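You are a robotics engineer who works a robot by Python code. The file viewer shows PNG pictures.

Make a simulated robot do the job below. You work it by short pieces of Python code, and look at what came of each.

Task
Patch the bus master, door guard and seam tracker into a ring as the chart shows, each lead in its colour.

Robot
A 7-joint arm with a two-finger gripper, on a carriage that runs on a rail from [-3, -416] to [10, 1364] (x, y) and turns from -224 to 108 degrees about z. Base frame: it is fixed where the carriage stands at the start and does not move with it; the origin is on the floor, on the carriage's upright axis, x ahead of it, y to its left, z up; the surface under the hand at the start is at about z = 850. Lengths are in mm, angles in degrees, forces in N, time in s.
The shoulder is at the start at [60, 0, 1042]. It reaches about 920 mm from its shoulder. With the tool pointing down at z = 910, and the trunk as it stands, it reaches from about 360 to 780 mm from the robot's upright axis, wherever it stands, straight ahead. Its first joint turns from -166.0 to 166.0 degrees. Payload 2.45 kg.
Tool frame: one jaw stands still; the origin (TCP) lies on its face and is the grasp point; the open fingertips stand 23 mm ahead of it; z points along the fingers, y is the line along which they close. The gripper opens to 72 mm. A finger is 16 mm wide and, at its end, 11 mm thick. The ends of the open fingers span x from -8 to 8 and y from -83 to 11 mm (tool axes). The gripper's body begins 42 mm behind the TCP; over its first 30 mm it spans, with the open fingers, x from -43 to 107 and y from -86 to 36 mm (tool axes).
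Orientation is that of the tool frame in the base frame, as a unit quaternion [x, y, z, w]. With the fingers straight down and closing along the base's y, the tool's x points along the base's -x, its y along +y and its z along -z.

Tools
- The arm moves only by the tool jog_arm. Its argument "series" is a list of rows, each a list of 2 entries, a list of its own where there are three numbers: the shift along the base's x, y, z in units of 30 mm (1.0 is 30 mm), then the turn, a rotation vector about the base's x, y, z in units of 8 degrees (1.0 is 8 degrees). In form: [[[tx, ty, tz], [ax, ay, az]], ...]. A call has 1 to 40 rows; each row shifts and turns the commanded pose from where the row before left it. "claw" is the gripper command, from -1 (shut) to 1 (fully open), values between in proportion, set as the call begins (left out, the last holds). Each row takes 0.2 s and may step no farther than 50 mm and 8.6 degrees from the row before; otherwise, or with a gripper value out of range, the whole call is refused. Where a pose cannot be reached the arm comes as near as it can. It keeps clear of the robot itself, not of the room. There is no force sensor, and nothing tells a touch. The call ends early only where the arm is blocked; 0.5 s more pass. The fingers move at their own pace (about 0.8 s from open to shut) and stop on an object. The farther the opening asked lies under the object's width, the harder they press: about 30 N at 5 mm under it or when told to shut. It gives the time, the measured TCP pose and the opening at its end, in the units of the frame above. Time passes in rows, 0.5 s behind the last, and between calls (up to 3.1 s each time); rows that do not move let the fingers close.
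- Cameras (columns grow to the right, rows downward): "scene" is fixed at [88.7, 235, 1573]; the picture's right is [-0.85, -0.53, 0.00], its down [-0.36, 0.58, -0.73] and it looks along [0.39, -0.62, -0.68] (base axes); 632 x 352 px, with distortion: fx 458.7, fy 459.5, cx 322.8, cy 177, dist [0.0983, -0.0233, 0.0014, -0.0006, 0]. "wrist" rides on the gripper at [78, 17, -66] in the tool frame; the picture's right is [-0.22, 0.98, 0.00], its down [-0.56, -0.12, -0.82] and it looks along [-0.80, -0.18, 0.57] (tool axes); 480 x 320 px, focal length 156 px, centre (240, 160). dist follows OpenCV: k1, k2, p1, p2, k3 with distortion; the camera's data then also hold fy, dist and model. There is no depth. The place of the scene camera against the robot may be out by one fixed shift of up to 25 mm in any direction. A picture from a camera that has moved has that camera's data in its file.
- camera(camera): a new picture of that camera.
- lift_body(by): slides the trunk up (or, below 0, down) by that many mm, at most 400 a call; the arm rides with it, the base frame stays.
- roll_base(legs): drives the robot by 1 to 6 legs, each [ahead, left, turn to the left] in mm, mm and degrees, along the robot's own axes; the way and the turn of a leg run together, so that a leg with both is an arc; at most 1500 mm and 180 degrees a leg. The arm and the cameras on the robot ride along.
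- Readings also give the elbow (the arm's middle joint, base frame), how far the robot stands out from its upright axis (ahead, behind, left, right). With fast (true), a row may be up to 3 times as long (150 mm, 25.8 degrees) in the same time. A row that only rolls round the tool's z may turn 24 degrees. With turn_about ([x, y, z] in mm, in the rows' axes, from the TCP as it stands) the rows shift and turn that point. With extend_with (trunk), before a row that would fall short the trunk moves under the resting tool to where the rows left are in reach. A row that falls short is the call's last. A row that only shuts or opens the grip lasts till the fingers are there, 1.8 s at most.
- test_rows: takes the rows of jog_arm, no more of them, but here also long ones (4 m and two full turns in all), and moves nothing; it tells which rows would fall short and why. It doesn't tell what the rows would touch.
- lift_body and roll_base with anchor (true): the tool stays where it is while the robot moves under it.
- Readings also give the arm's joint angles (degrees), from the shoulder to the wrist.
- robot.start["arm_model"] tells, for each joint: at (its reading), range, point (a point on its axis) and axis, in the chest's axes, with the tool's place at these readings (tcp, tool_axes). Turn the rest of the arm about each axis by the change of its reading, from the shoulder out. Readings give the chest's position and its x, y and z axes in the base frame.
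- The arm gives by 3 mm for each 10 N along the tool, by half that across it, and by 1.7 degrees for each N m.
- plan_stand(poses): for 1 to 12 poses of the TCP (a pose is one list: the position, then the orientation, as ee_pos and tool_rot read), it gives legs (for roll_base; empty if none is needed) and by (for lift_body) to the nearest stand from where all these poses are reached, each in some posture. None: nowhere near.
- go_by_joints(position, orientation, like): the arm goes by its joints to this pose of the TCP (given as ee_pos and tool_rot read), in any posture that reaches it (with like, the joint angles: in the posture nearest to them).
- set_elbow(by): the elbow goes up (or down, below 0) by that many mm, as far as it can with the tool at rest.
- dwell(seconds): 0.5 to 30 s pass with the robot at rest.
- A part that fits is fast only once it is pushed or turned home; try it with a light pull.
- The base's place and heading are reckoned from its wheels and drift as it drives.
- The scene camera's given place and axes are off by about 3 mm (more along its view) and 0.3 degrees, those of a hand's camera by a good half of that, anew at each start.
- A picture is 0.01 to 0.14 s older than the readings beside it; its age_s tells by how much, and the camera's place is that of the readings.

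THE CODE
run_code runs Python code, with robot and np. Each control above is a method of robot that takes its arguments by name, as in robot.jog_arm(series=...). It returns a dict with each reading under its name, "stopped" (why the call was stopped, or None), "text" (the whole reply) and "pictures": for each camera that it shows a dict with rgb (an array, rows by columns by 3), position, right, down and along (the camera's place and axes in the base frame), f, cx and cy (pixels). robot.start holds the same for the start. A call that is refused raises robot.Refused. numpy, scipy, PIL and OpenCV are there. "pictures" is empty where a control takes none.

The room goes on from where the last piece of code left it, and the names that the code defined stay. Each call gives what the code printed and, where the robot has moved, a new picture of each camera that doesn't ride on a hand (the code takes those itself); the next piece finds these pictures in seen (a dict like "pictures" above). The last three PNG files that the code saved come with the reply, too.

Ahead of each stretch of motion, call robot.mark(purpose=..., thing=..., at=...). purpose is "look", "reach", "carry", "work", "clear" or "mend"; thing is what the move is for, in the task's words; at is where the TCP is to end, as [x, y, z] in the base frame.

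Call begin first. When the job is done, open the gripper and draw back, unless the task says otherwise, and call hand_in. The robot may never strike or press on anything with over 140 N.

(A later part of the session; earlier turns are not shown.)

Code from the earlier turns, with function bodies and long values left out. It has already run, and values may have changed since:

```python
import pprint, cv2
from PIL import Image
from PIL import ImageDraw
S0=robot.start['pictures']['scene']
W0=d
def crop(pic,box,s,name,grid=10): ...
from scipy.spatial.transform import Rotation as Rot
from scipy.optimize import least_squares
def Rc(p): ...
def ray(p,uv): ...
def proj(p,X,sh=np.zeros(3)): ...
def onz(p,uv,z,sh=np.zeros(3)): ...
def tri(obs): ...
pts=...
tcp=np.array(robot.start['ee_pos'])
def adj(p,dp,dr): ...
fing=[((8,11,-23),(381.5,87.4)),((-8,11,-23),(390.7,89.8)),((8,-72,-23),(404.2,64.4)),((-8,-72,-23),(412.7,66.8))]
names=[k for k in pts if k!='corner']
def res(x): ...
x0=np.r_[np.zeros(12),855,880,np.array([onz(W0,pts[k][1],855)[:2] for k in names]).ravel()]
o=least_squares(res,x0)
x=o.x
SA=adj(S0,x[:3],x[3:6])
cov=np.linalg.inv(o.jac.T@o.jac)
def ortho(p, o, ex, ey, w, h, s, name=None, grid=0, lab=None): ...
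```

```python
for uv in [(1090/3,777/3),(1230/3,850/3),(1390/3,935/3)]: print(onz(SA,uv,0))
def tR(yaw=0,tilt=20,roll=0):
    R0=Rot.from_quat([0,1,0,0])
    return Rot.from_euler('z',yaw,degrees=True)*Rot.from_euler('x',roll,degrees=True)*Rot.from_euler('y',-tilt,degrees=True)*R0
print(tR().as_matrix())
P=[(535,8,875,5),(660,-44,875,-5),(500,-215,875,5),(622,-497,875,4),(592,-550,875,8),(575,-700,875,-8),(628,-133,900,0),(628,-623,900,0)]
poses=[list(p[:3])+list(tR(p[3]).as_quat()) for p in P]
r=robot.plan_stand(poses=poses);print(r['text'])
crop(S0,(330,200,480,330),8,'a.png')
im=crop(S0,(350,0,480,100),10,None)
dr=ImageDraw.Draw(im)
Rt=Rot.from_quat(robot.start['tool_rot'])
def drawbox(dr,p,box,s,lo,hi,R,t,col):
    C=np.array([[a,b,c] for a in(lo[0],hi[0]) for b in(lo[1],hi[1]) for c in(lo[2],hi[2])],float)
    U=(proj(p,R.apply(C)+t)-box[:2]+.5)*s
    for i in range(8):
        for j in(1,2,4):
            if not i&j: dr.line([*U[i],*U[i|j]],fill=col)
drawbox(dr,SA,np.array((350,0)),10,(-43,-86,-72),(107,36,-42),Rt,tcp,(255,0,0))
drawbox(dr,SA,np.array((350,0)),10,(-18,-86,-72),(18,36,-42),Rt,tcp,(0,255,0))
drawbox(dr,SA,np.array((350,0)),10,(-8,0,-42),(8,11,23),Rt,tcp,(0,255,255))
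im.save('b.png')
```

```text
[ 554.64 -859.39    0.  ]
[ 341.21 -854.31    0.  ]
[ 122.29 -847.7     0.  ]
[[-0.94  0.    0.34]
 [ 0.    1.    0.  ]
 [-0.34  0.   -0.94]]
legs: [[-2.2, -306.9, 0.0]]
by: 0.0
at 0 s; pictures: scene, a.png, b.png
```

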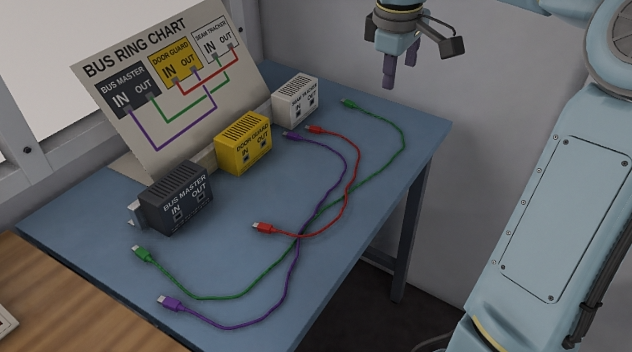

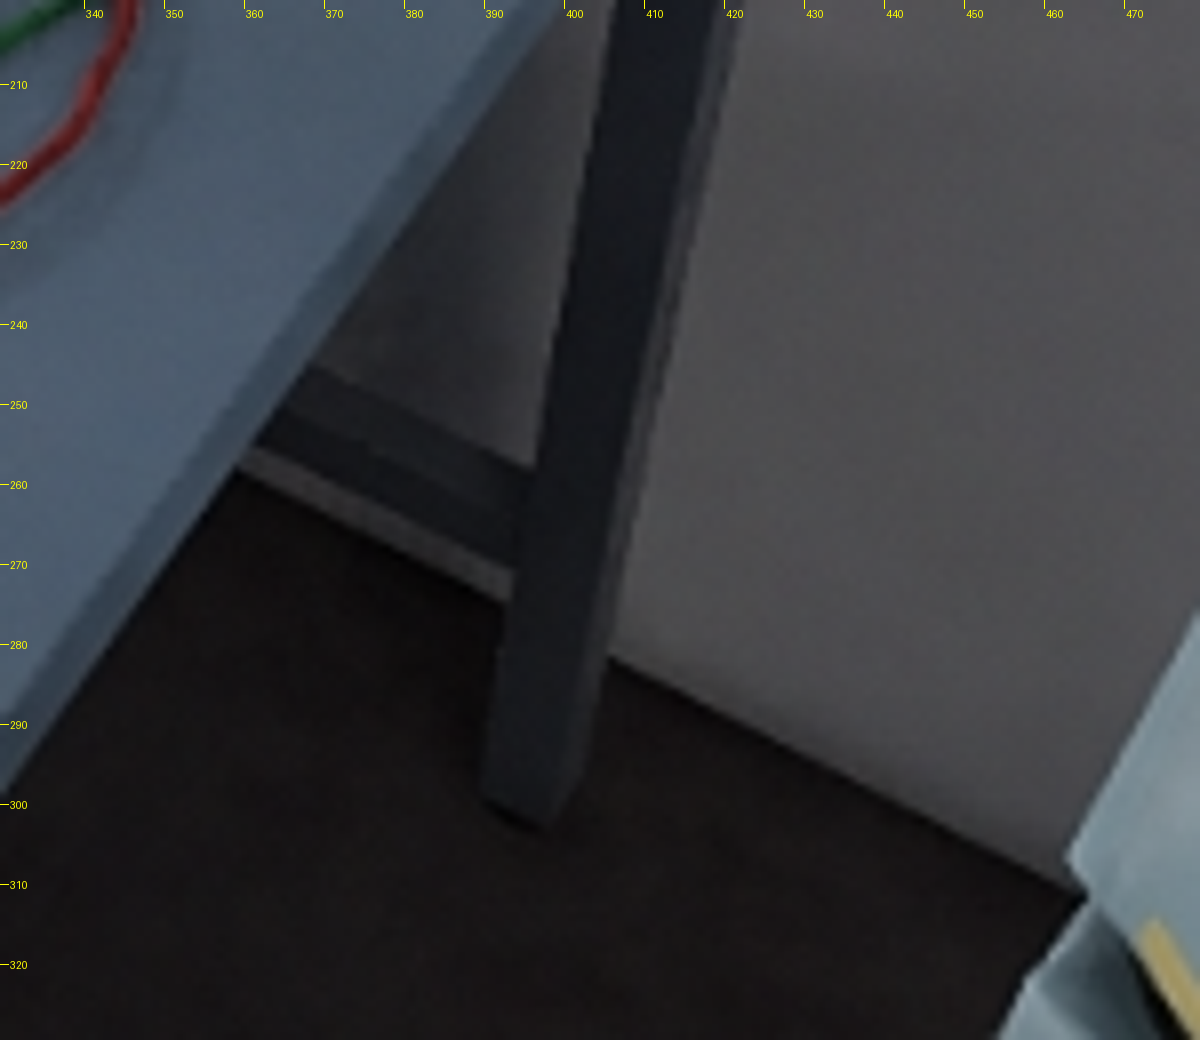

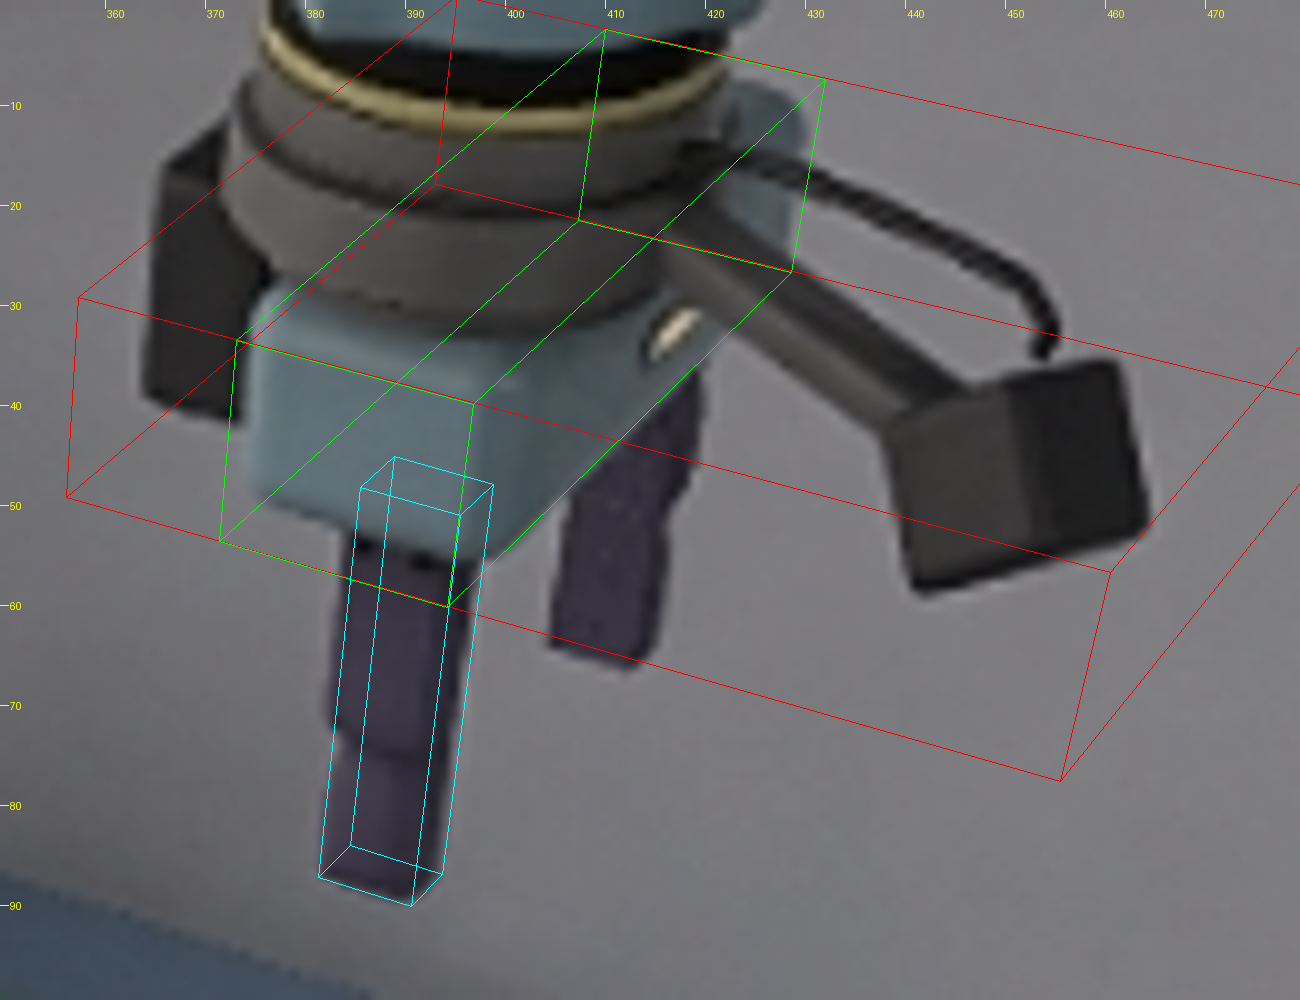

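```python
robot.mark(purpose='reach',thing='red lead',at=[500,-215,875])
r=robot.roll_base(legs=[[-2.4,-330,0]],anchor=True)
print(r['text'])
```

```text
clock: 7.6
ee_pos: [318.1, -362.5, 1207.1]
tool_rot: [-0.001, 1.0, 0.001, 0.001]
gripper_width: 71.8
joint angles: [-47.6, -19.4, -38.0, 120.5, -38.6, 89.7, -12.1]
elbow: [6.2, -435.0, 1435.4]
trunk travel left (down, up): [-525.0, 65.0]
robot x, y, heading: [-4.6, -341.1, 0.1]
stands out: [373.0, 228.0, 1917.0, 285.0]
chest position: [-2.5, -341.6, 1042.6]
chest axes: [[1.0, 0.0015, 0.0], [-0.0015, 1.0, -0.0001], [0.0, 0.0001, 1.0]]
at 8 s; pictures: scene
```

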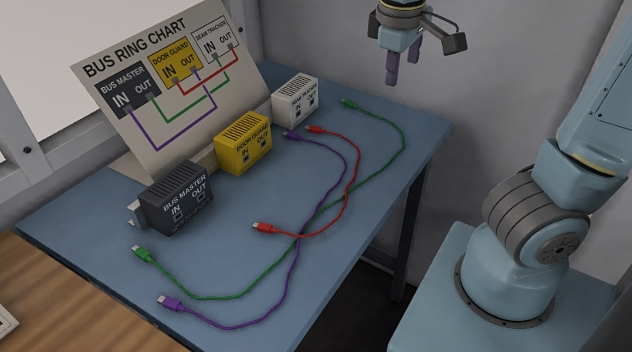

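```python
from scipy.interpolate import CubicSpline, PchipInterpolator
from scipy.spatial.transform import Slerp
PIC=[]   # (tag, pic, tcp pos, tcp rot, width)
state={'r':r}
cmd={'p':np.array(r['ee_pos'],float),'R':Rot.from_quat(r['tool_rot'])}
def snap(tag,save=None,s=3):
    w=robot.camera(camera='wrist')['pictures']['wrist']; rr=state['r']
    w['tcp']=np.array(rr['ee_pos'],float); w['R']=Rot.from_quat(rr['tool_rot']); w['w']=rr['gripper_width']; w['tag']=tag
    PIC.append(w)
    if save: Image.fromarray(w['rgb']).resize((480*s,320*s),Image.BICUBIC).save(save)
    return w
def mkrows(way,R1=None,vmax=40.,amax=7.,nmin=2,rspan=(0,1)):
    P=np.array([cmd['p']]+[np.array(w,float) for w in way])
    R1=cmd['R'] if R1 is None else R1
    seg=np.linalg.norm(np.diff(P,axis=0),axis=1); t=np.r_[0,np.cumsum(np.maximum(seg,1e-6))]
    f=PchipInterpolator(t/t[-1],P) if len(P)>2 else (lambda s:P[0]+np.outer(s,P[1]-P[0]))
    ss=np.linspace(0,1,400); Q=f(ss); L=np.r_[0,np.cumsum(np.linalg.norm(np.diff(Q,axis=0),axis=1))]+ss*1e-6
    rv=(R1*cmd['R'].inv()).as_rotvec(); ang=np.degrees(np.linalg.norm(rv))
    n=nmin
    while True:
        u=np.linspace(0,1,n+1); 
        e=u if n<3 else 0.25*u+0.75*(0.5-0.5*np.cos(np.pi*u))
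        q=f(np.interp(e*L[-1],L,ss)); a=np.clip((e-rspan[0])/(rspan[1]-rspan[0]),0,1)
        if np.linalg.norm(np.diff(q,axis=0),axis=1).max()<=vmax and (np.diff(a)*ang).max()<=amax: break
        n+=1
    rows=[[list(map(float,dq/30)),list(map(float,np.degrees(rv)*da/8))] for dq,da in zip(np.diff(q,axis=0),np.diff(a))]
    return rows,P[-1],R1
def report(r):
    Rm=Rot.from_quat(r['tool_rot'])
    print('t',r['clock'],'pos',r['ee_pos'],'err',np.array(r['ee_pos'])-cmd['p'],'rerr',np.degrees((Rm*cmd['R'].inv()).as_rotvec()),'w',r['gripper_width'],'stop',r['stopped'])
def go(way,R1=None,claw=None,pre=0,post=0,**k):
    rows,p,R=mkrows(way,R1,**k)
    Z=[[0,0,0],[0,0,0]]
    rows=[Z]*pre+rows+[Z]*post
    kw={} if claw is None else {'claw':float(claw)}
    r=robot.jog_arm(series=rows,**kw)
    cmd['p']=np.array(p);cmd['R']=R;state['r']=r;report(r)
    return r
def grip(c):
    r=robot.jog_arm(series=[[[0,0,0],[0,0,0]]],claw=float(c));state['r']=r;report(r);return r
def cl(w): return w/36-1
W1=snap('start2')
rows,_,_=mkrows([(470,-217,945)],tR(6))
print(len(rows),robot.test_rows(series=rows)['text'])
# the rest of the job, for reach only
seq=[((470,-217,945),6),((498,-217,875),6),((620,-345,900),0),((620,-497,875),4),((590,-550,875),8),((625,-623,900),0),((575,-700,875),-8),((625,-558,900),0),((655,-44,875),-5),((535,8,875),5)]
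p0,R0=cmd['p'],cmd['R'];rows=[]
for p,y in seq:
    R1=tR(y);rows.append([list((np.array(p)-p0)/30),list(np.degrees((R1*R0.inv()).as_rotvec())/8)]);p0,R0=np.array(p),R1
print(robot.test_rows(series=rows)['text'])
```

```text
12 every row is in reach
every row is in reach
at 8 s; pictures: scene
```

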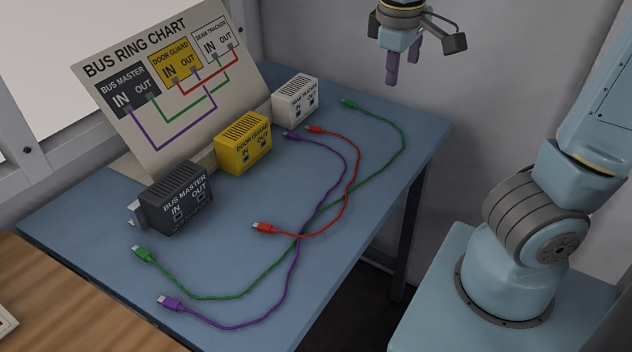

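```python
robot.mark(purpose='reach',thing='red lead, left plug',at=[498,-217,875])
r=go([(475,-217,935)],tR(6),claw=cl(36))
print(r['joint angles'],r['elbow'],r['chest position'])
w=snap('rL_a','w.png')
```

```text
t 10.7 pos [475.9, -217.3, 937.7] err [ 0.9 -0.3  2.7] rerr [-0.01  0.28 -0.06] w 36.0 stop None
[-30.4, 26.6, -15.1, 130.6, 30.3, 5.7, -20.5] [246.7, -242.0, 1385.6] [-2.6, -341.8, 1042.6]
at 11 s; pictures: scene, w.png
```

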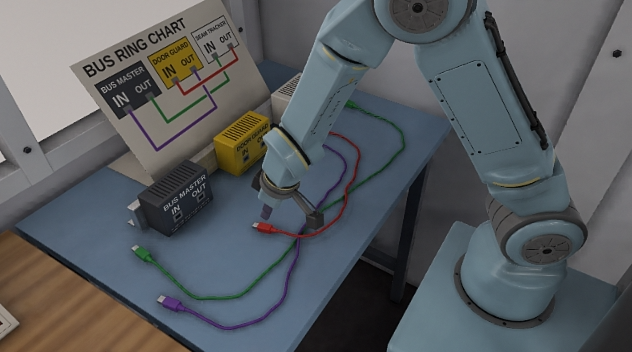

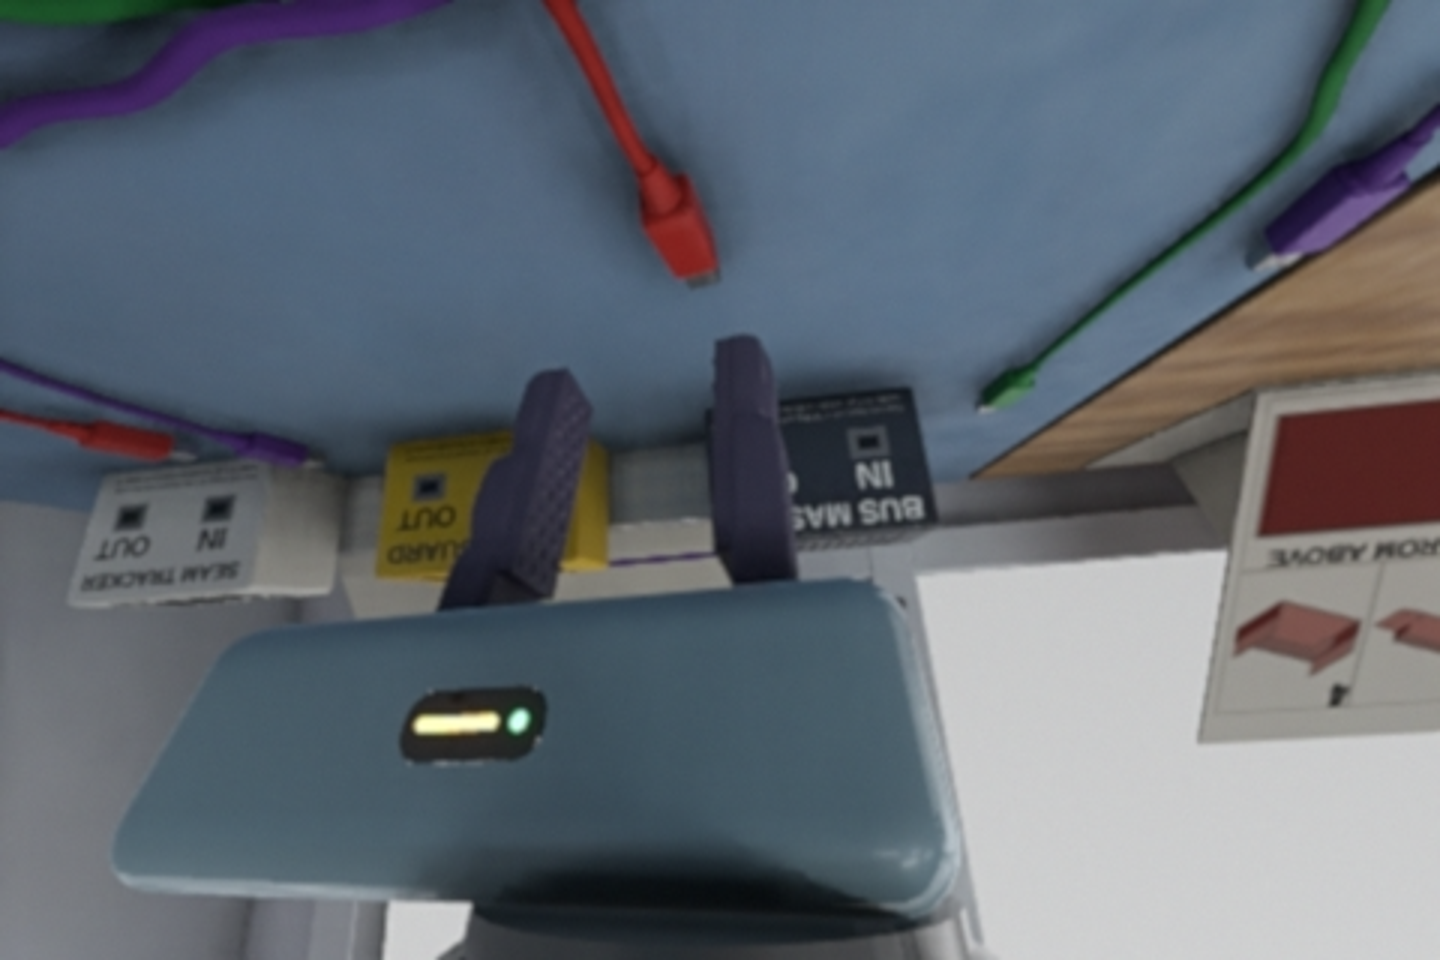

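```python
W0['tcp']=tcp;W0['R']=Rt
def camtool(w): return w['R'].inv().apply(w['position']-w['tcp']), (w['R'].inv().as_matrix()@Rc(w)).T
np.set_printoptions(precision=3)
w2=snap('rL_a2')
for q in [W0]+PIC: print(q['position'],q['tcp'],*camtool(q),q['age_s'])
crop(w2,(195,35,260,110),16,'a.png',5)
crop(w2,(20,125,320,210),5,'b.png')
ortho(w2,(550,-190,860),(0,-1,0),(-1,0,0),70,100,10,'c.png',10)
```

```text
[ 242.1 -335.6 1271.2] [ 317.9 -351.4 1206.4] [ 75.8    15.93  -64.768] [[-0.217  0.976  0.002]
 [-0.559 -0.123 -0.82 ]
 [-0.8   -0.179  0.572]] 0.03
[ 240.6 -345.9 1272.9] [ 318.1 -362.5 1207.1] [ 77.335  16.887 -65.921] [[-0.218  0.976  0.002]
 [-0.559 -0.123 -0.82 ]
 [-0.8   -0.18   0.572]] 0.037
[ 380.2 -210.4  973. ] [ 475.9 -217.3  937.7] [ 77.026  16.771 -65.1  ] [[-0.219  0.976  0.001]
 [-0.56  -0.125 -0.819]
 [-0.799 -0.18   0.574]] 0.02
[ 380.2 -210.4  973. ] [ 475.9 -217.3  937.7] [ 77.026  16.771 -65.1  ] [[-0.219  0.976  0.001]
 [-0.56  -0.125 -0.819]
 [-0.799 -0.18   0.574]] 0.02
at 11 s; pictures: a.png, b.png, c.png
```

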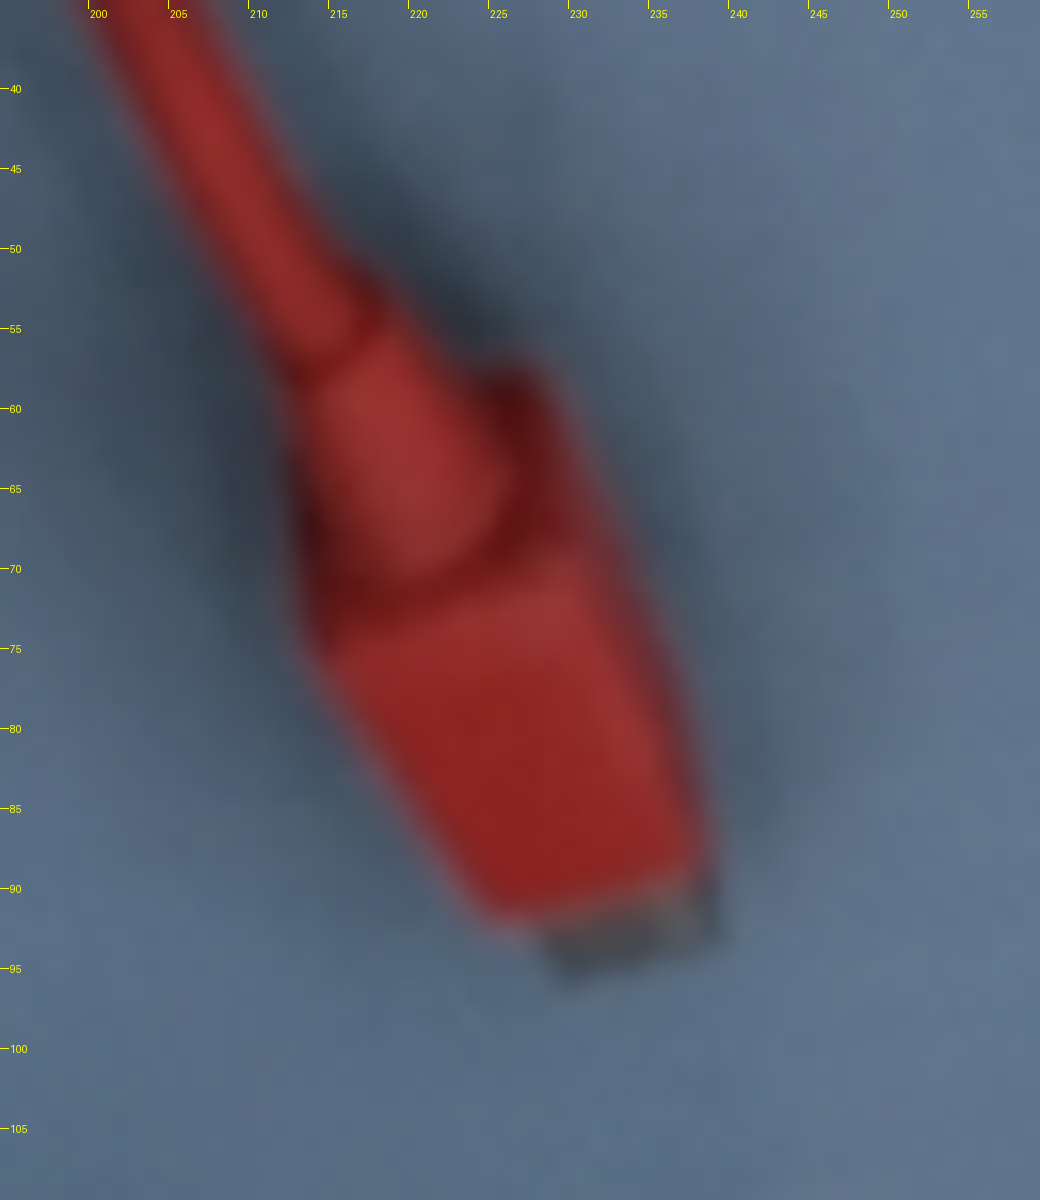

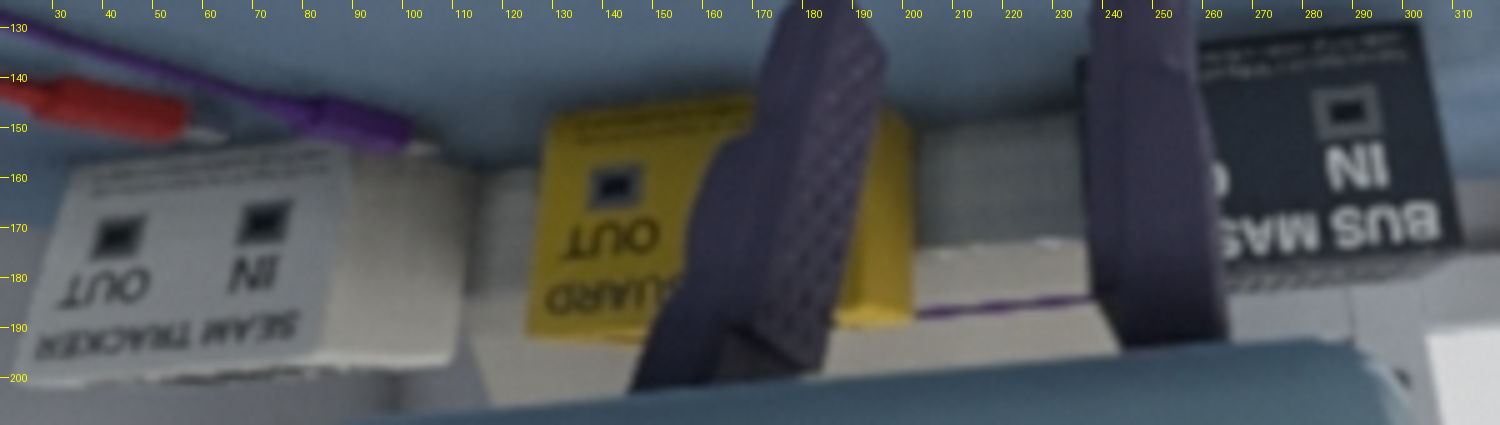

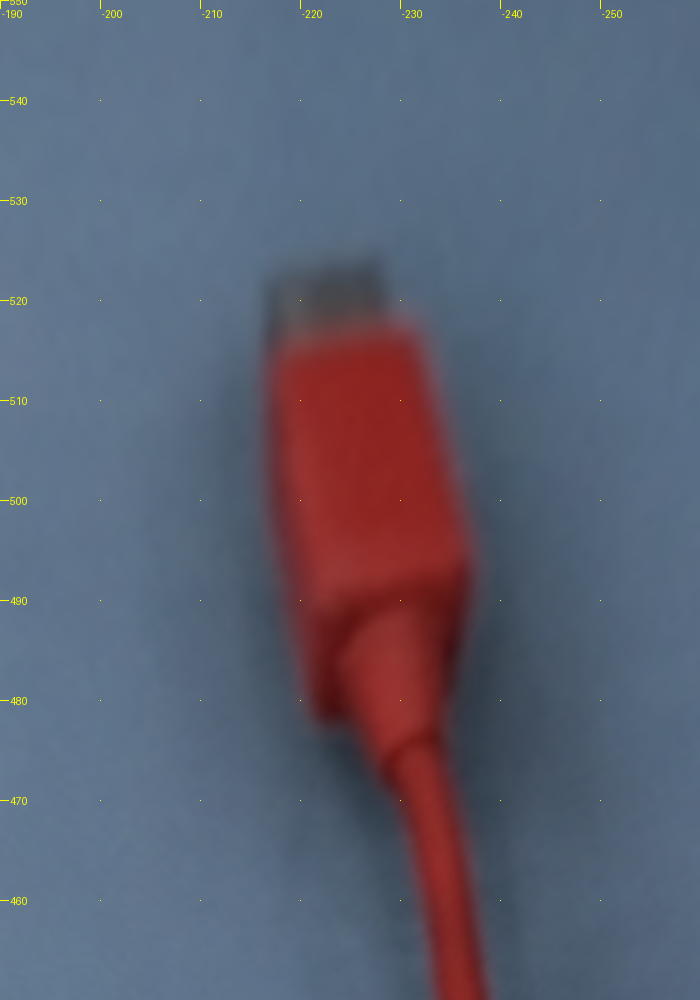

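```python
from scipy.ndimage import gaussian_filter
def snapN(tag,n=4,save=None):
    ims=[robot.camera(camera='wrist')['pictures']['wrist']['rgb'].astype(float) for i in range(n-1)]
    w=snap(tag); w['rgb']=np.clip((sum(ims)+w['rgb'])/n+.5,0,255).astype(np.uint8)
    w['cp']=cmd['p'].copy(); w['cR']=cmd['R']
    if save: Image.fromarray(w['rgb']).resize((1440,960),Image.BICUBIC).rotate(180).save(save)
    return w
wa=snapN('rL_a3')
print(np.abs(w2['rgb'].astype(float)-w['rgb']).mean(), wa['position'])
ims=[ortho(wa,(650,y+20,900),(0,-1,0),(0,0,-1),40,40,10,None,10) for y in(-142,-419,-567,-632)]
ims2=[ortho(SA,(650,y+20,900),(0,-1,0),(0,0,-1),40,40,10,None,10) for y in(-142,-419,-567,-632)]
ims3=[ortho(W1,(650,y+20,900),(0,-1,0),(0,0,-1),40,40,10,None,10) for y in(-142,-419,-567,-632)]
Image.fromarray(np.vstack([np.hstack([np.array(i) for i in q]) for q in(ims,ims2,ims3)])).save('a.png')
ortho(wa,(800,100,853),(0,-1,0),(-1,0,0),920,520,2,'b.png',50)
```

```text
6.424325086805555 [ 380.2 -210.4  973. ]
at 11 s; pictures: a.png, b.png
```

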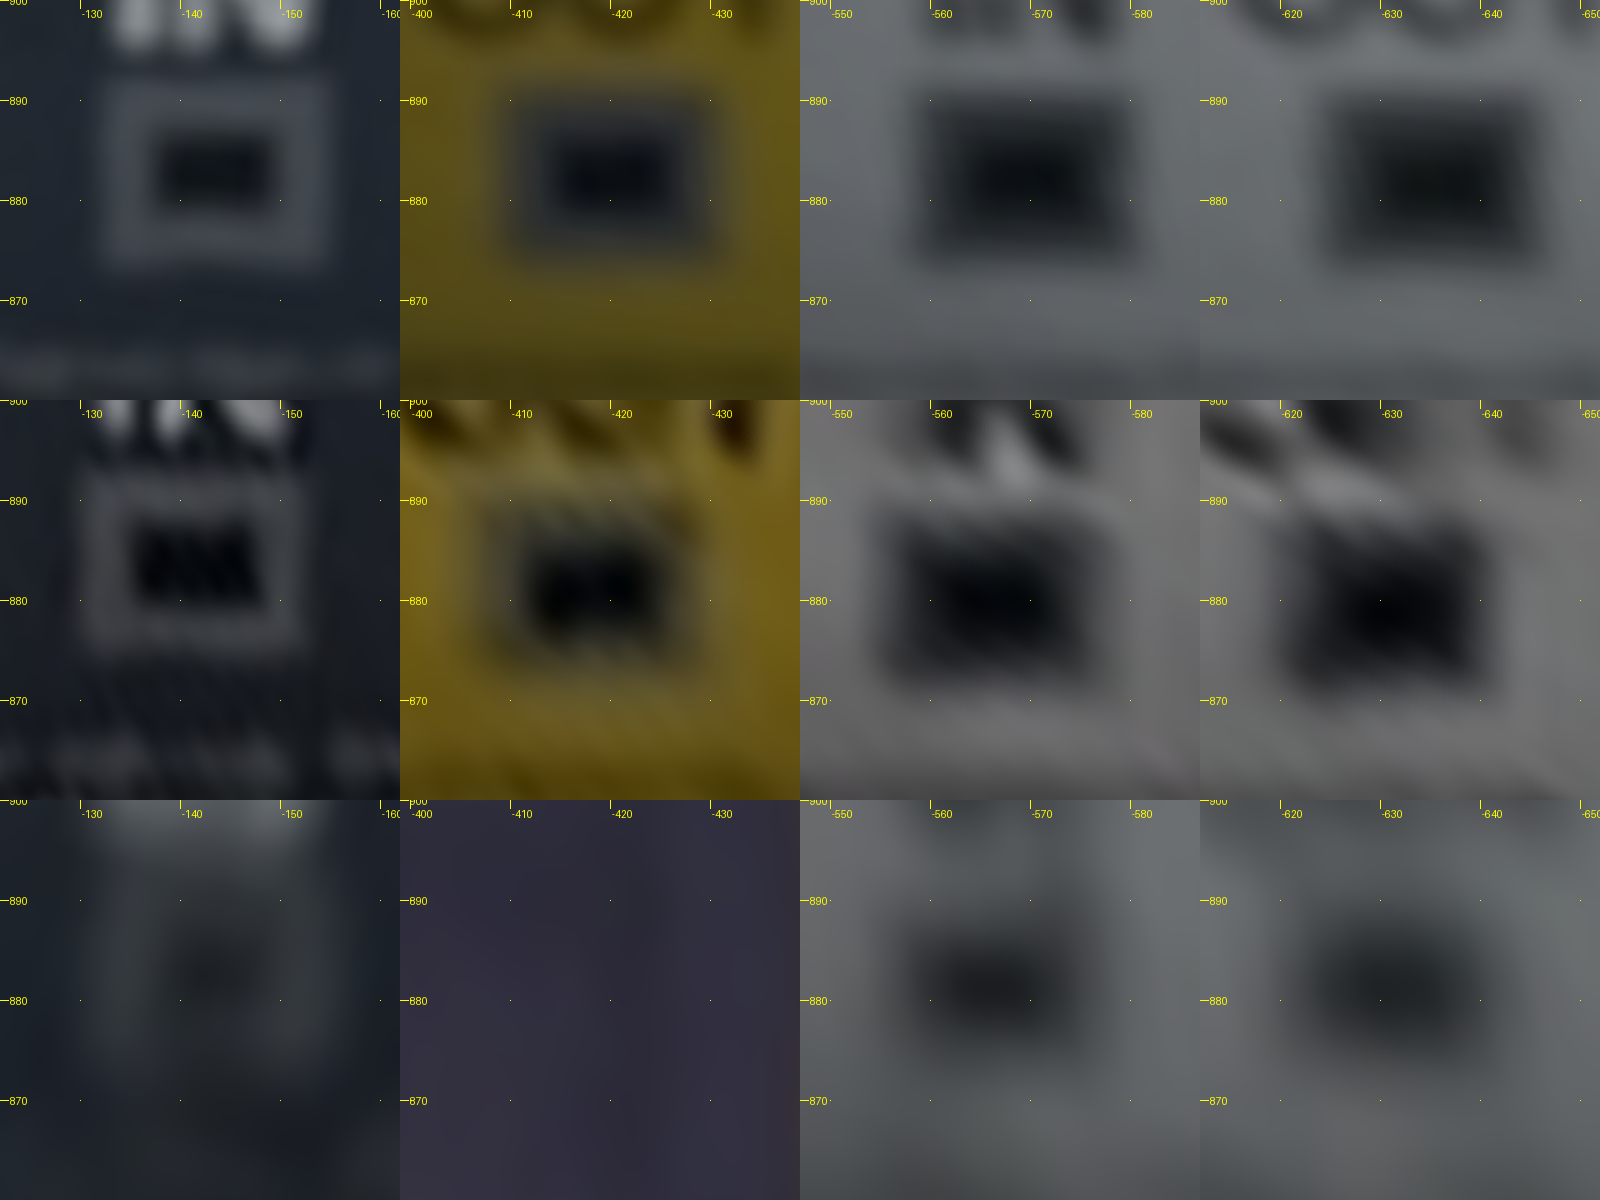

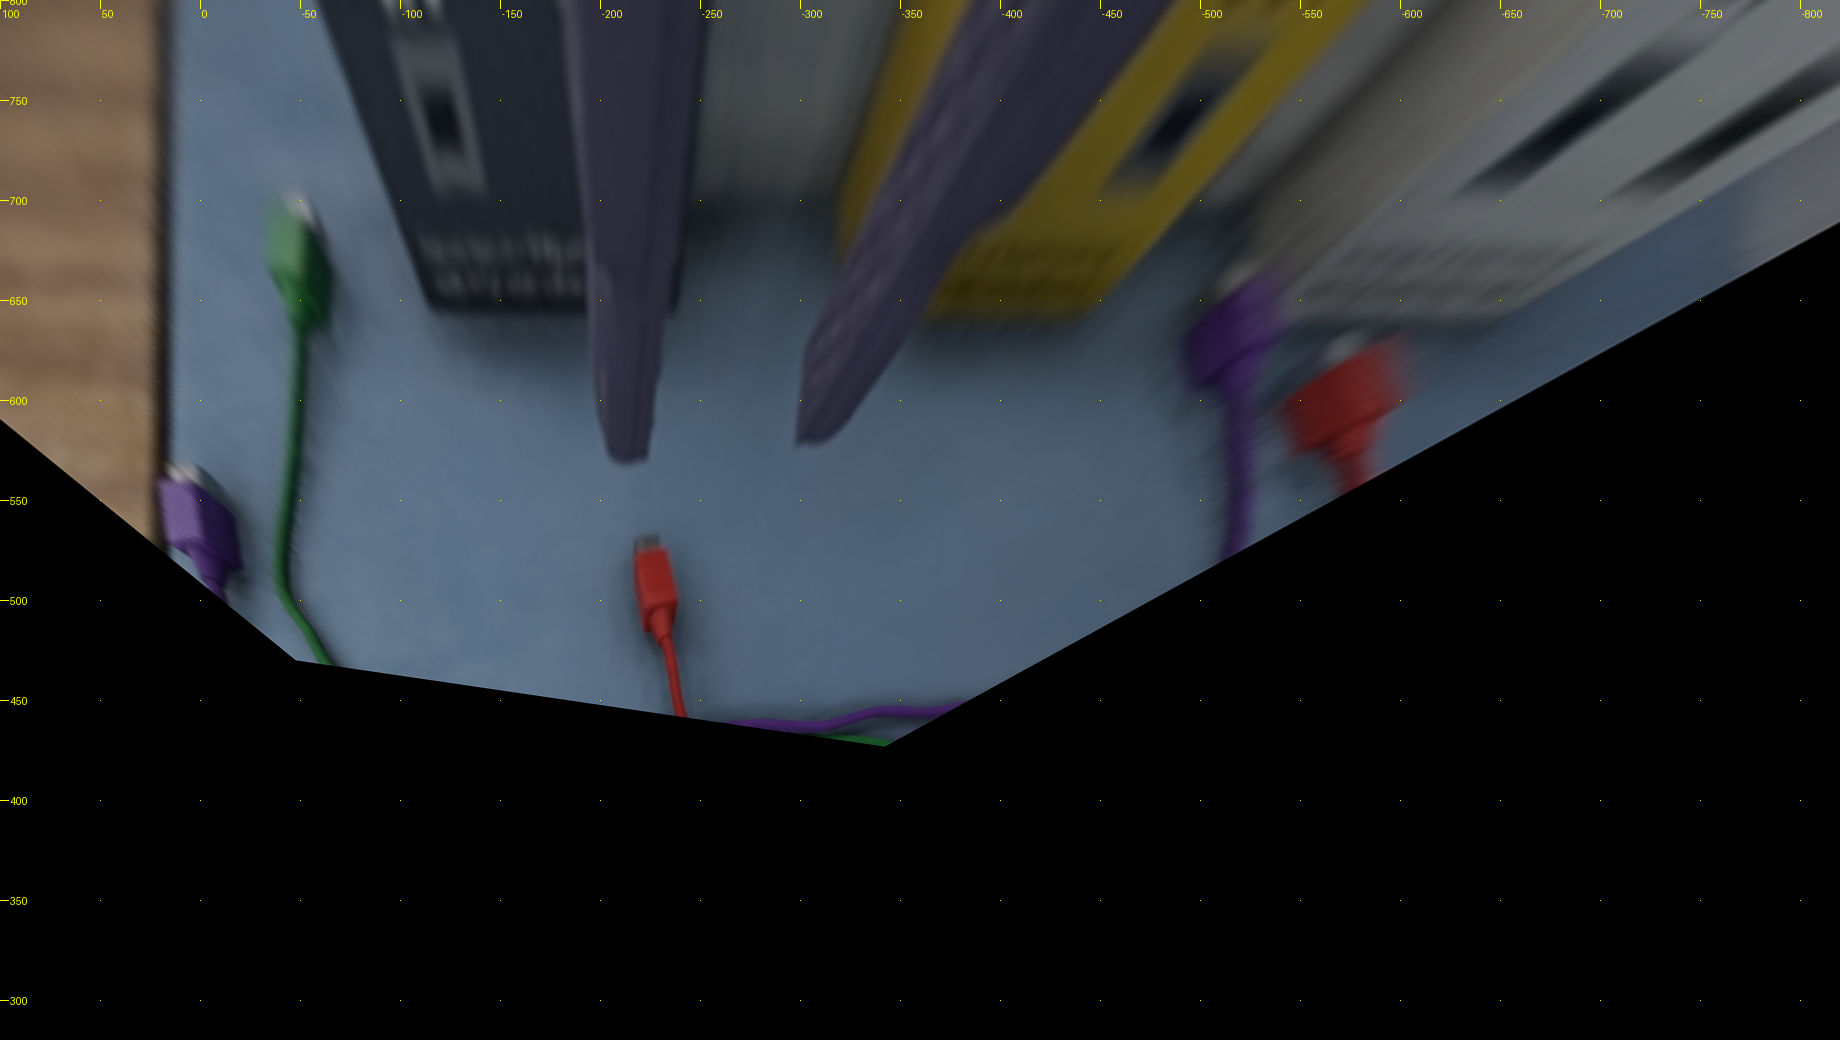

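```python
SS=8
BF=[(0,1,3,2),(4,6,7,5),(0,4,5,1),(2,3,7,6),(0,2,6,4),(1,5,7,3)] # -x +x -y +y -z +z
def boxfaces(lo,hi,R,t,lab):
    C=np.array([[a,b,c] for a in(lo[0],hi[0]) for b in(lo[1],hi[1]) for c in(lo[2],hi[2])],float)
    V=R.apply(C)+t;N=R.apply([[-1,0,0],[1,0,0],[0,-1,0],[0,1,0],[0,0,-1],[0,0,1]])
    return [(V[list(f)],n,lab+i) for i,(f,n) in enumerate(zip(BF,N))]
def cone(x0,r0,x1,r1,R,t,lab,n=16):
    a=np.arange(n+1)*2*np.pi/n;c,s=np.cos(a),np.sin(a)
    A=R.apply(np.c_[np.full(n+1,x0),r0*c,r0*s])+t;B=R.apply(np.c_[np.full(n+1,x1),r1*c,r1*s])+t
    am=a[:-1]+np.pi/n;N=R.apply(np.c_[np.full(n,-(r1-r0)/(x1-x0)),np.cos(am),np.sin(am)])
    F=[(np.array([A[i],A[i+1],B[i+1],B[i]]),N[i],lab+(i*8)//n) for i in range(n)]
    return F+[(A[:-1],R.apply([-1,0,0]),lab+8)]
# plug frame: origin at the centre of the body's front face, x along the nose
DIM=dict(L=25.,W=16.,H=12.,l=11.,w=12.,h=8.,cl=11.,r1=5.,r0=3.5,rc=2.3)
def plugparts(R,t,D,nose=True):
    P=[]
    if nose:P.append(boxfaces((0,-D['w']/2,-D['h']/2),(D['l'],D['w']/2,D['h']/2),R,t,1))
    P.append(boxfaces((-D['L'],-D['W']/2,-D['H']/2),(0,D['W']/2,D['H']/2),R,t,7))
    P.append(cone(-D['L']-D['cl'],D['r0'],-D['L'],D['r1'],R,t,13))
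    P.append(cone(-D['L']-D['cl']-25,D['rc'],-D['L']-D['cl'],D['rc'],R,t,22))
    return P
def render(p,parts,box):
    w,h=box[2]-box[0],box[3]-box[1];L=np.zeros((h*SS,w*SS),np.uint8)
    for F in parts:
        for V,n,lab in F:
            if n is None or n@(p['position']-V[0])>0:
                U=(proj(p,V)-box[:2]+.5)*SS-.5
                cv2.fillConvexPoly(L,np.round(np.clip(U,-5e4,5e4)*16).astype(np.int32),int(lab),cv2.LINE_8,4)
    return L
def cover(L,labs):
    return np.array([cv2.resize((L==k).astype(np.float32),None,fx=1/SS,fy=1/SS,interpolation=cv2.INTER_AREA) for k in labs])
def ycc(p,box): return cv2.cvtColor(p['rgb'][box[1]:box[3],box[0]:box[2]].astype(np.float32)/255,cv2.COLOR_RGB2YCrCb)*255
def photo(p,parts,box,mask,labs,sy=.85,sc=1.3,ao=True,show=False):
    C=cover(render(p,parts,box),labs);I=ycc(p,box);h,w=I.shape[:2]
    yy,xx=np.mgrid[-1:1:h*1j,-1:1:w*1j]
    B=list(C)+[C[0]*xx,C[0]*yy]
    if ao:
        for s in(1.5,4.):
            g=gaussian_filter(1-C[0],s)*C[0];B+=[g,g*xx,g*yy]
    out=[];M=np.zeros_like(I)
    for ch,s in(([0],sy),([1,2],sc)):
        A=np.array([cv2.GaussianBlur(b.astype(np.float32),(0,0),s) for b in B]);Am=A[:,mask].T.astype(float);y=I[mask][:,ch]
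        mu=y.mean(0);c=np.linalg.solve(Am.T@Am+1e-3*np.eye(len(B)),Am.T@(y-mu))
        out.append((Am@c+mu-y).ravel())
        if show:M[...,ch]=np.einsum('khw,kc->hwc',A,c)+mu
    if show: return np.clip(cv2.cvtColor(M/255,cv2.COLOR_YCrCb2RGB)*255,0,255).astype(np.uint8)*mask[...,None]
    return np.concatenate(out)
def gn(f,x0,step,it=8,verbose=False):
    x=np.array(x0,float);step=np.array(step,float);r=f(x);lam=1e-3
    for i in range(it):
        J=np.array([(f(x+s)-f(x-s))/2 for s in np.diag(step)]).T
        H=J.T@J;g=J.T@r;ok=False
        for k in range(5):
            dx=-np.linalg.solve(H+lam*np.diag(np.diag(H))+1e-9*np.eye(len(x)),g)
            for m in(1.6,1.):
                r2=f(x+m*dx*step)
                if r2@r2<r@r: x=x+m*dx*step;r=r2;ok=True;break
            if ok: lam=max(lam/3,1e-4);break
            lam*=10
        if not ok or np.abs(dx).max()<.03:break
    sd=np.sqrt(np.diag(np.linalg.pinv(H))*np.mean(r**2))*step*3
    return x,np.sqrt(np.mean(r**2)),sd
def roi(p,parts,pad=4,skip=(22,31)):
    V=np.vstack([V for F in parts for V,n,l in F if not skip[0]<=l<=skip[1]]);U=proj(p,V)
    H,W=p['rgb'].shape[:2]
    box=np.r_[np.maximum(np.floor(U.min(0))-pad-3,0),np.minimum(np.ceil(U.max(0))+pad+4,[W,H])].astype(int)
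    m=np.zeros((box[3]-box[1],box[2]-box[0]),np.uint8)
    cv2.fillConvexPoly(m,cv2.convexHull(np.round(U-box[:2]).astype(np.int32)),1)
    m=cv2.dilate(m,cv2.getStructuringElement(cv2.MORPH_ELLIPSE,(2*pad+1,2*pad+1)))
    return box,m>0
def overlay(p,parts,box,s=12,col=(255,255,0)):
    im=np.array(crop(p,tuple(int(b) for b in box),s,None,0));L=render(p,parts,box)
    L=np.where((L>=13)&(L<=20),13,np.where((L>=22)&(L<=29),22,L)).astype(np.uint8)
    L=cv2.resize(L,im.shape[1::-1],interpolation=cv2.INTER_NEAREST)
    e=np.zeros(L.shape,bool);e[1:]|=L[1:]!=L[:-1];e[:,1:]|=L[:,1:]!=L[:,:-1]
    raw=im.copy();im[e]=col
    return np.hstack([raw[::-1,::-1],im[::-1,::-1]])
def stack(ims,name):
    W=max(i.shape[1] for i in ims)
    Image.fromarray(np.vstack([np.pad(i,((0,4),(0,W-i.shape[1]),(0,0))) for i in ims])).save(name)
def E(yaw,pitch=0,roll=0): return Rot.from_euler('ZYX',[yaw,pitch,roll],degrees=True)
keys=list(DIM)
def model(x,ZT=850):
    D=dict(zip(keys,x[3:]));return plugparts(E(x[2]),np.array([x[0],x[1],ZT+D['H']/2]),D)
x0=np.r_[515,-224.5,10,[DIM[k] for k in keys]]
box,mask=roi(wa,model(x0));labs=list(range(31))
import time;t0=time.time()
x,rms,sd=gn(lambda x:np.r_[photo(wa,model(x),box,mask,labs),(x[3:]-x0[3:])*2],x0,[.3,.3,1]+[.4]*10)
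print(x,rms,sd,time.time()-t0)
stack([overlay(wa,model(x),box),np.array(Image.fromarray(photo(wa,model(x),box,mask,labs,show=True)).resize(((box[2]-box[0])*12,(box[3]-box[1])*12),Image.BICUBIC))[::-1,::-1]],'a.png')
```

```text
[ 512.488 -224.039   12.597   25.482   15.15    13.164    9.56    11.997    9.601   11.39     5.38     4.155    3.832] 1.902429246865116 [0.208 0.068 0.167 0.152 0.101 0.154 0.461 0.383 0.742 0.205 0.107 0.137 0.155] 2.6808650493621826
at 11 s; pictures: a.png
```

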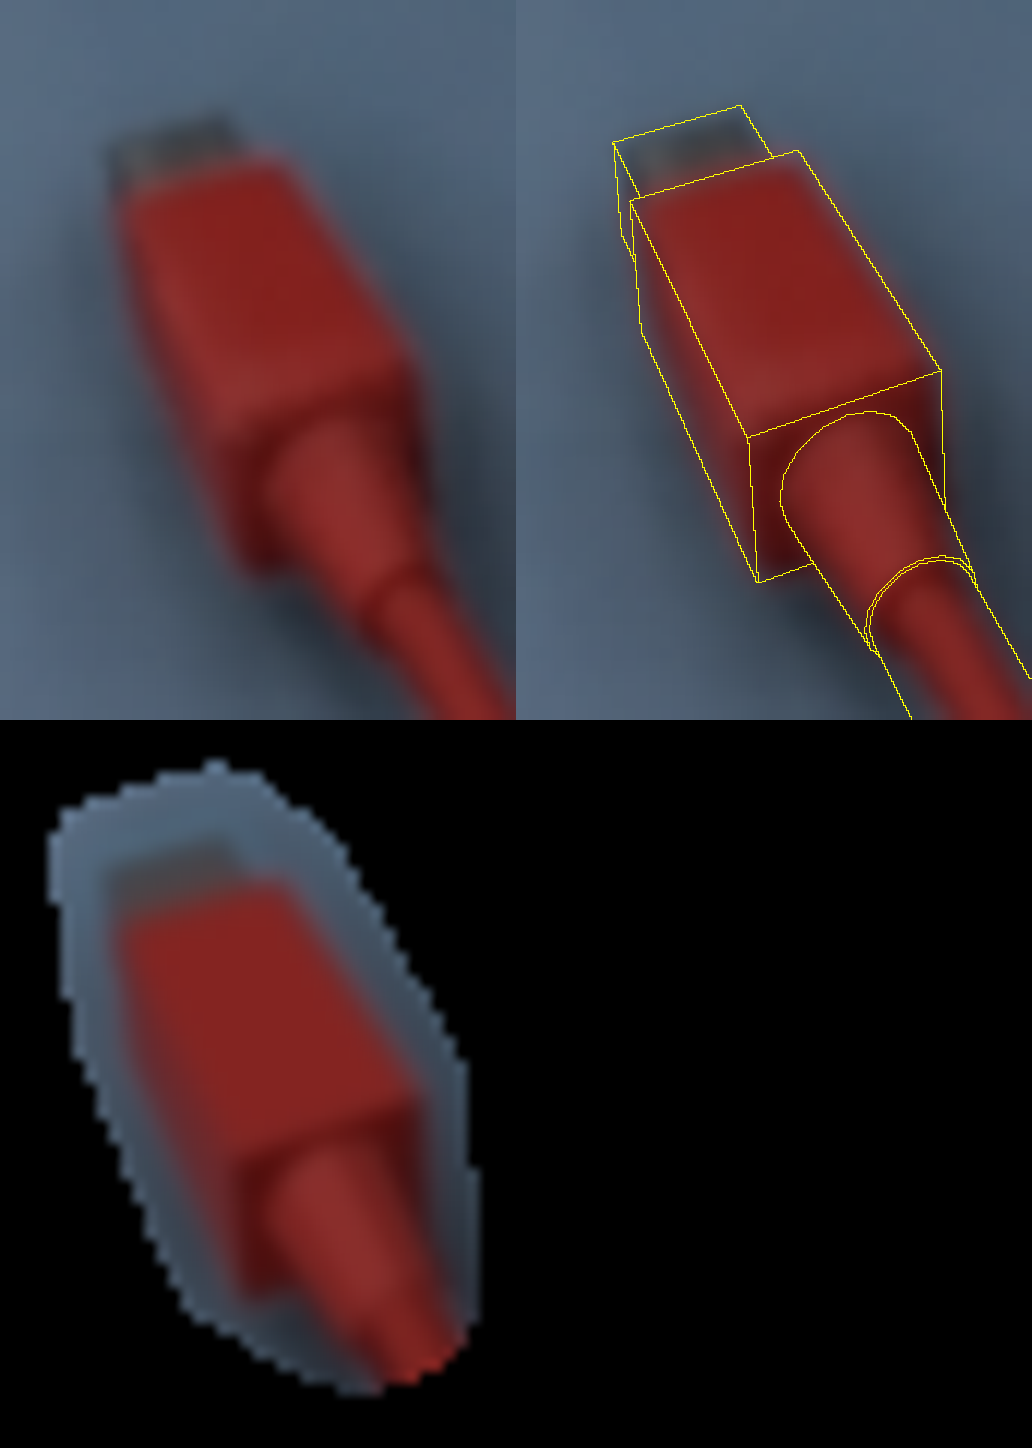

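```python
def graspTCP(f,yaw,z,gap=1.5,back=20.5,W=16):
    a=np.radians(yaw);ex=np.array([np.cos(a),np.sin(a)]);ey=np.array([-np.sin(a),np.cos(a)])
    return np.r_[np.array(f[:2])-back*ex+(W/2+gap)*ey,z]
g=graspTCP(x[:2],11.5,893,gap=2.5);print(g)
r=go([g],tR(11.5))
print(r['joint angles'],r['elbow'],r['chest position'])
wb=snapN('rL_b',save='w.png');print(camtool(wb)[0], wb['cR'].inv().apply(wb['position']-wb['cp']))
```

```text
[ 490.306 -217.837  893.   ]
t 11.7 pos [490.3, -216.4, 892.7] err [-0.006  1.437 -0.3  ] rerr [ 0.092  0.1   -0.175] w 36.0 stop None
[-17.6, 33.2, -1.2, 129.2, 29.7, -2.9, -23.0] [300.2, -263.9, 1362.1] [-2.4, -341.5, 1042.7]
[ 77.143  17.368 -64.616] [ 76.83   19.001 -64.359]
at 12 s; pictures: scene, w.png
```

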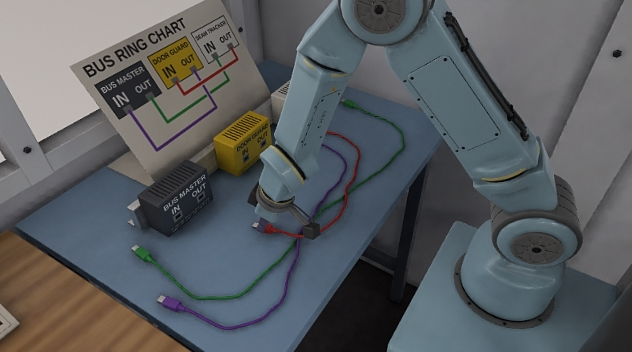

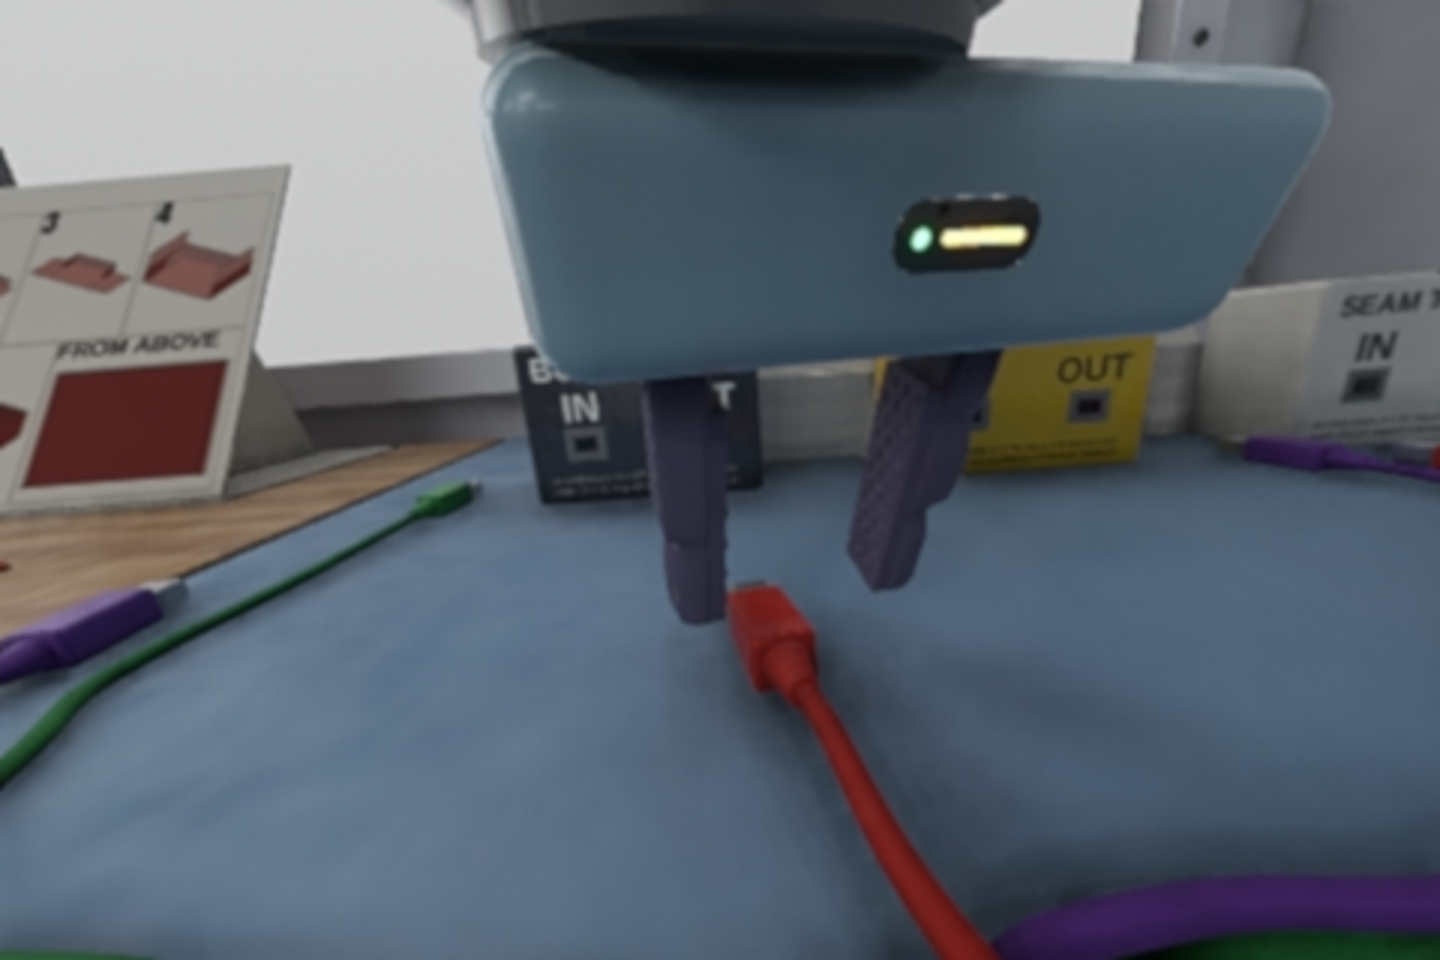

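```python
def fingerparts(p,wd=None):
    # rough finger boxes, from the camera's own pose, as masks
    Rtool=Rot.from_matrix(Rc(p)@RCT.T);t=p['position']-Rtool.apply(PCT);wd=p['w'] if wd is None else wd
    return [boxfaces((-9,0,-42),(9,13,23.5),Rtool,t,40),boxfaces((-9,-wd-14,-42),(9,-wd,23.5),Rtool,t,50),boxfaces((-18,-86,-80),(18,36,-41),Rtool,t,60)]
RCT=Rot.from_matrix([camtool(q)[1].T for q in(W0,W1,wa,wb)]).mean().as_matrix();PCT=np.mean([camtool(q)[0] for q in(W0,W1,wa,wb)],0)
def toolpose(p):
    Rtool=Rot.from_matrix(Rc(p)@RCT.T);return p['position']-Rtool.apply(PCT),Rtool
def nofinger(p,box,d=2,which=(0,1,2)):
    F=fingerparts(p);L=cover(render(p,[F[i] for i in which],box),[0])[0]
    return cv2.erode((L>.5).astype(np.uint8),np.ones((2*d+1,2*d+1),np.uint8))>0
def model2(x):
    D=dict(zip(keys,x[4:]));return plugparts(E(x[3]),x[:3],D)
x0=np.r_[x[:2],856.5,12,25.5,15.5,13,11,12,8,11.4,5.3,4,2.5]
V=[]
for q in(wa,wb):
    b,m=roi(q,model2(x0),5);V.append((q,b,m&nofinger(q,b)))
x2,rms,sd=gn(lambda x:np.concatenate([photo(q,model2(x),b,m,labs) for q,b,m in V]+[(x[4:]-x0[4:])*3]),x0,[.3,.3,.3,1]+[.4]*10,it=15)
print(x2,rms,sd)
stack([overlay(q,model2(x2)+fingerparts(q),b,10) for q,b,m in V],'a.png')
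stack([overlay(wb,fingerparts(wb),np.array([140,100,280,210]),6)],'b.png')
```

```text
[ 514.017 -223.776  854.822   12.76    25.477   15.048   13.249    9.368   11.257    8.728   11.56     5.767    3.776    2.896] 2.412197195747894 [0.27  0.063 0.193 0.136 0.145 0.083 0.134 0.388 0.295 0.547 0.141 0.087 0.082 0.084]
at 12 s; pictures: a.png, b.png
```

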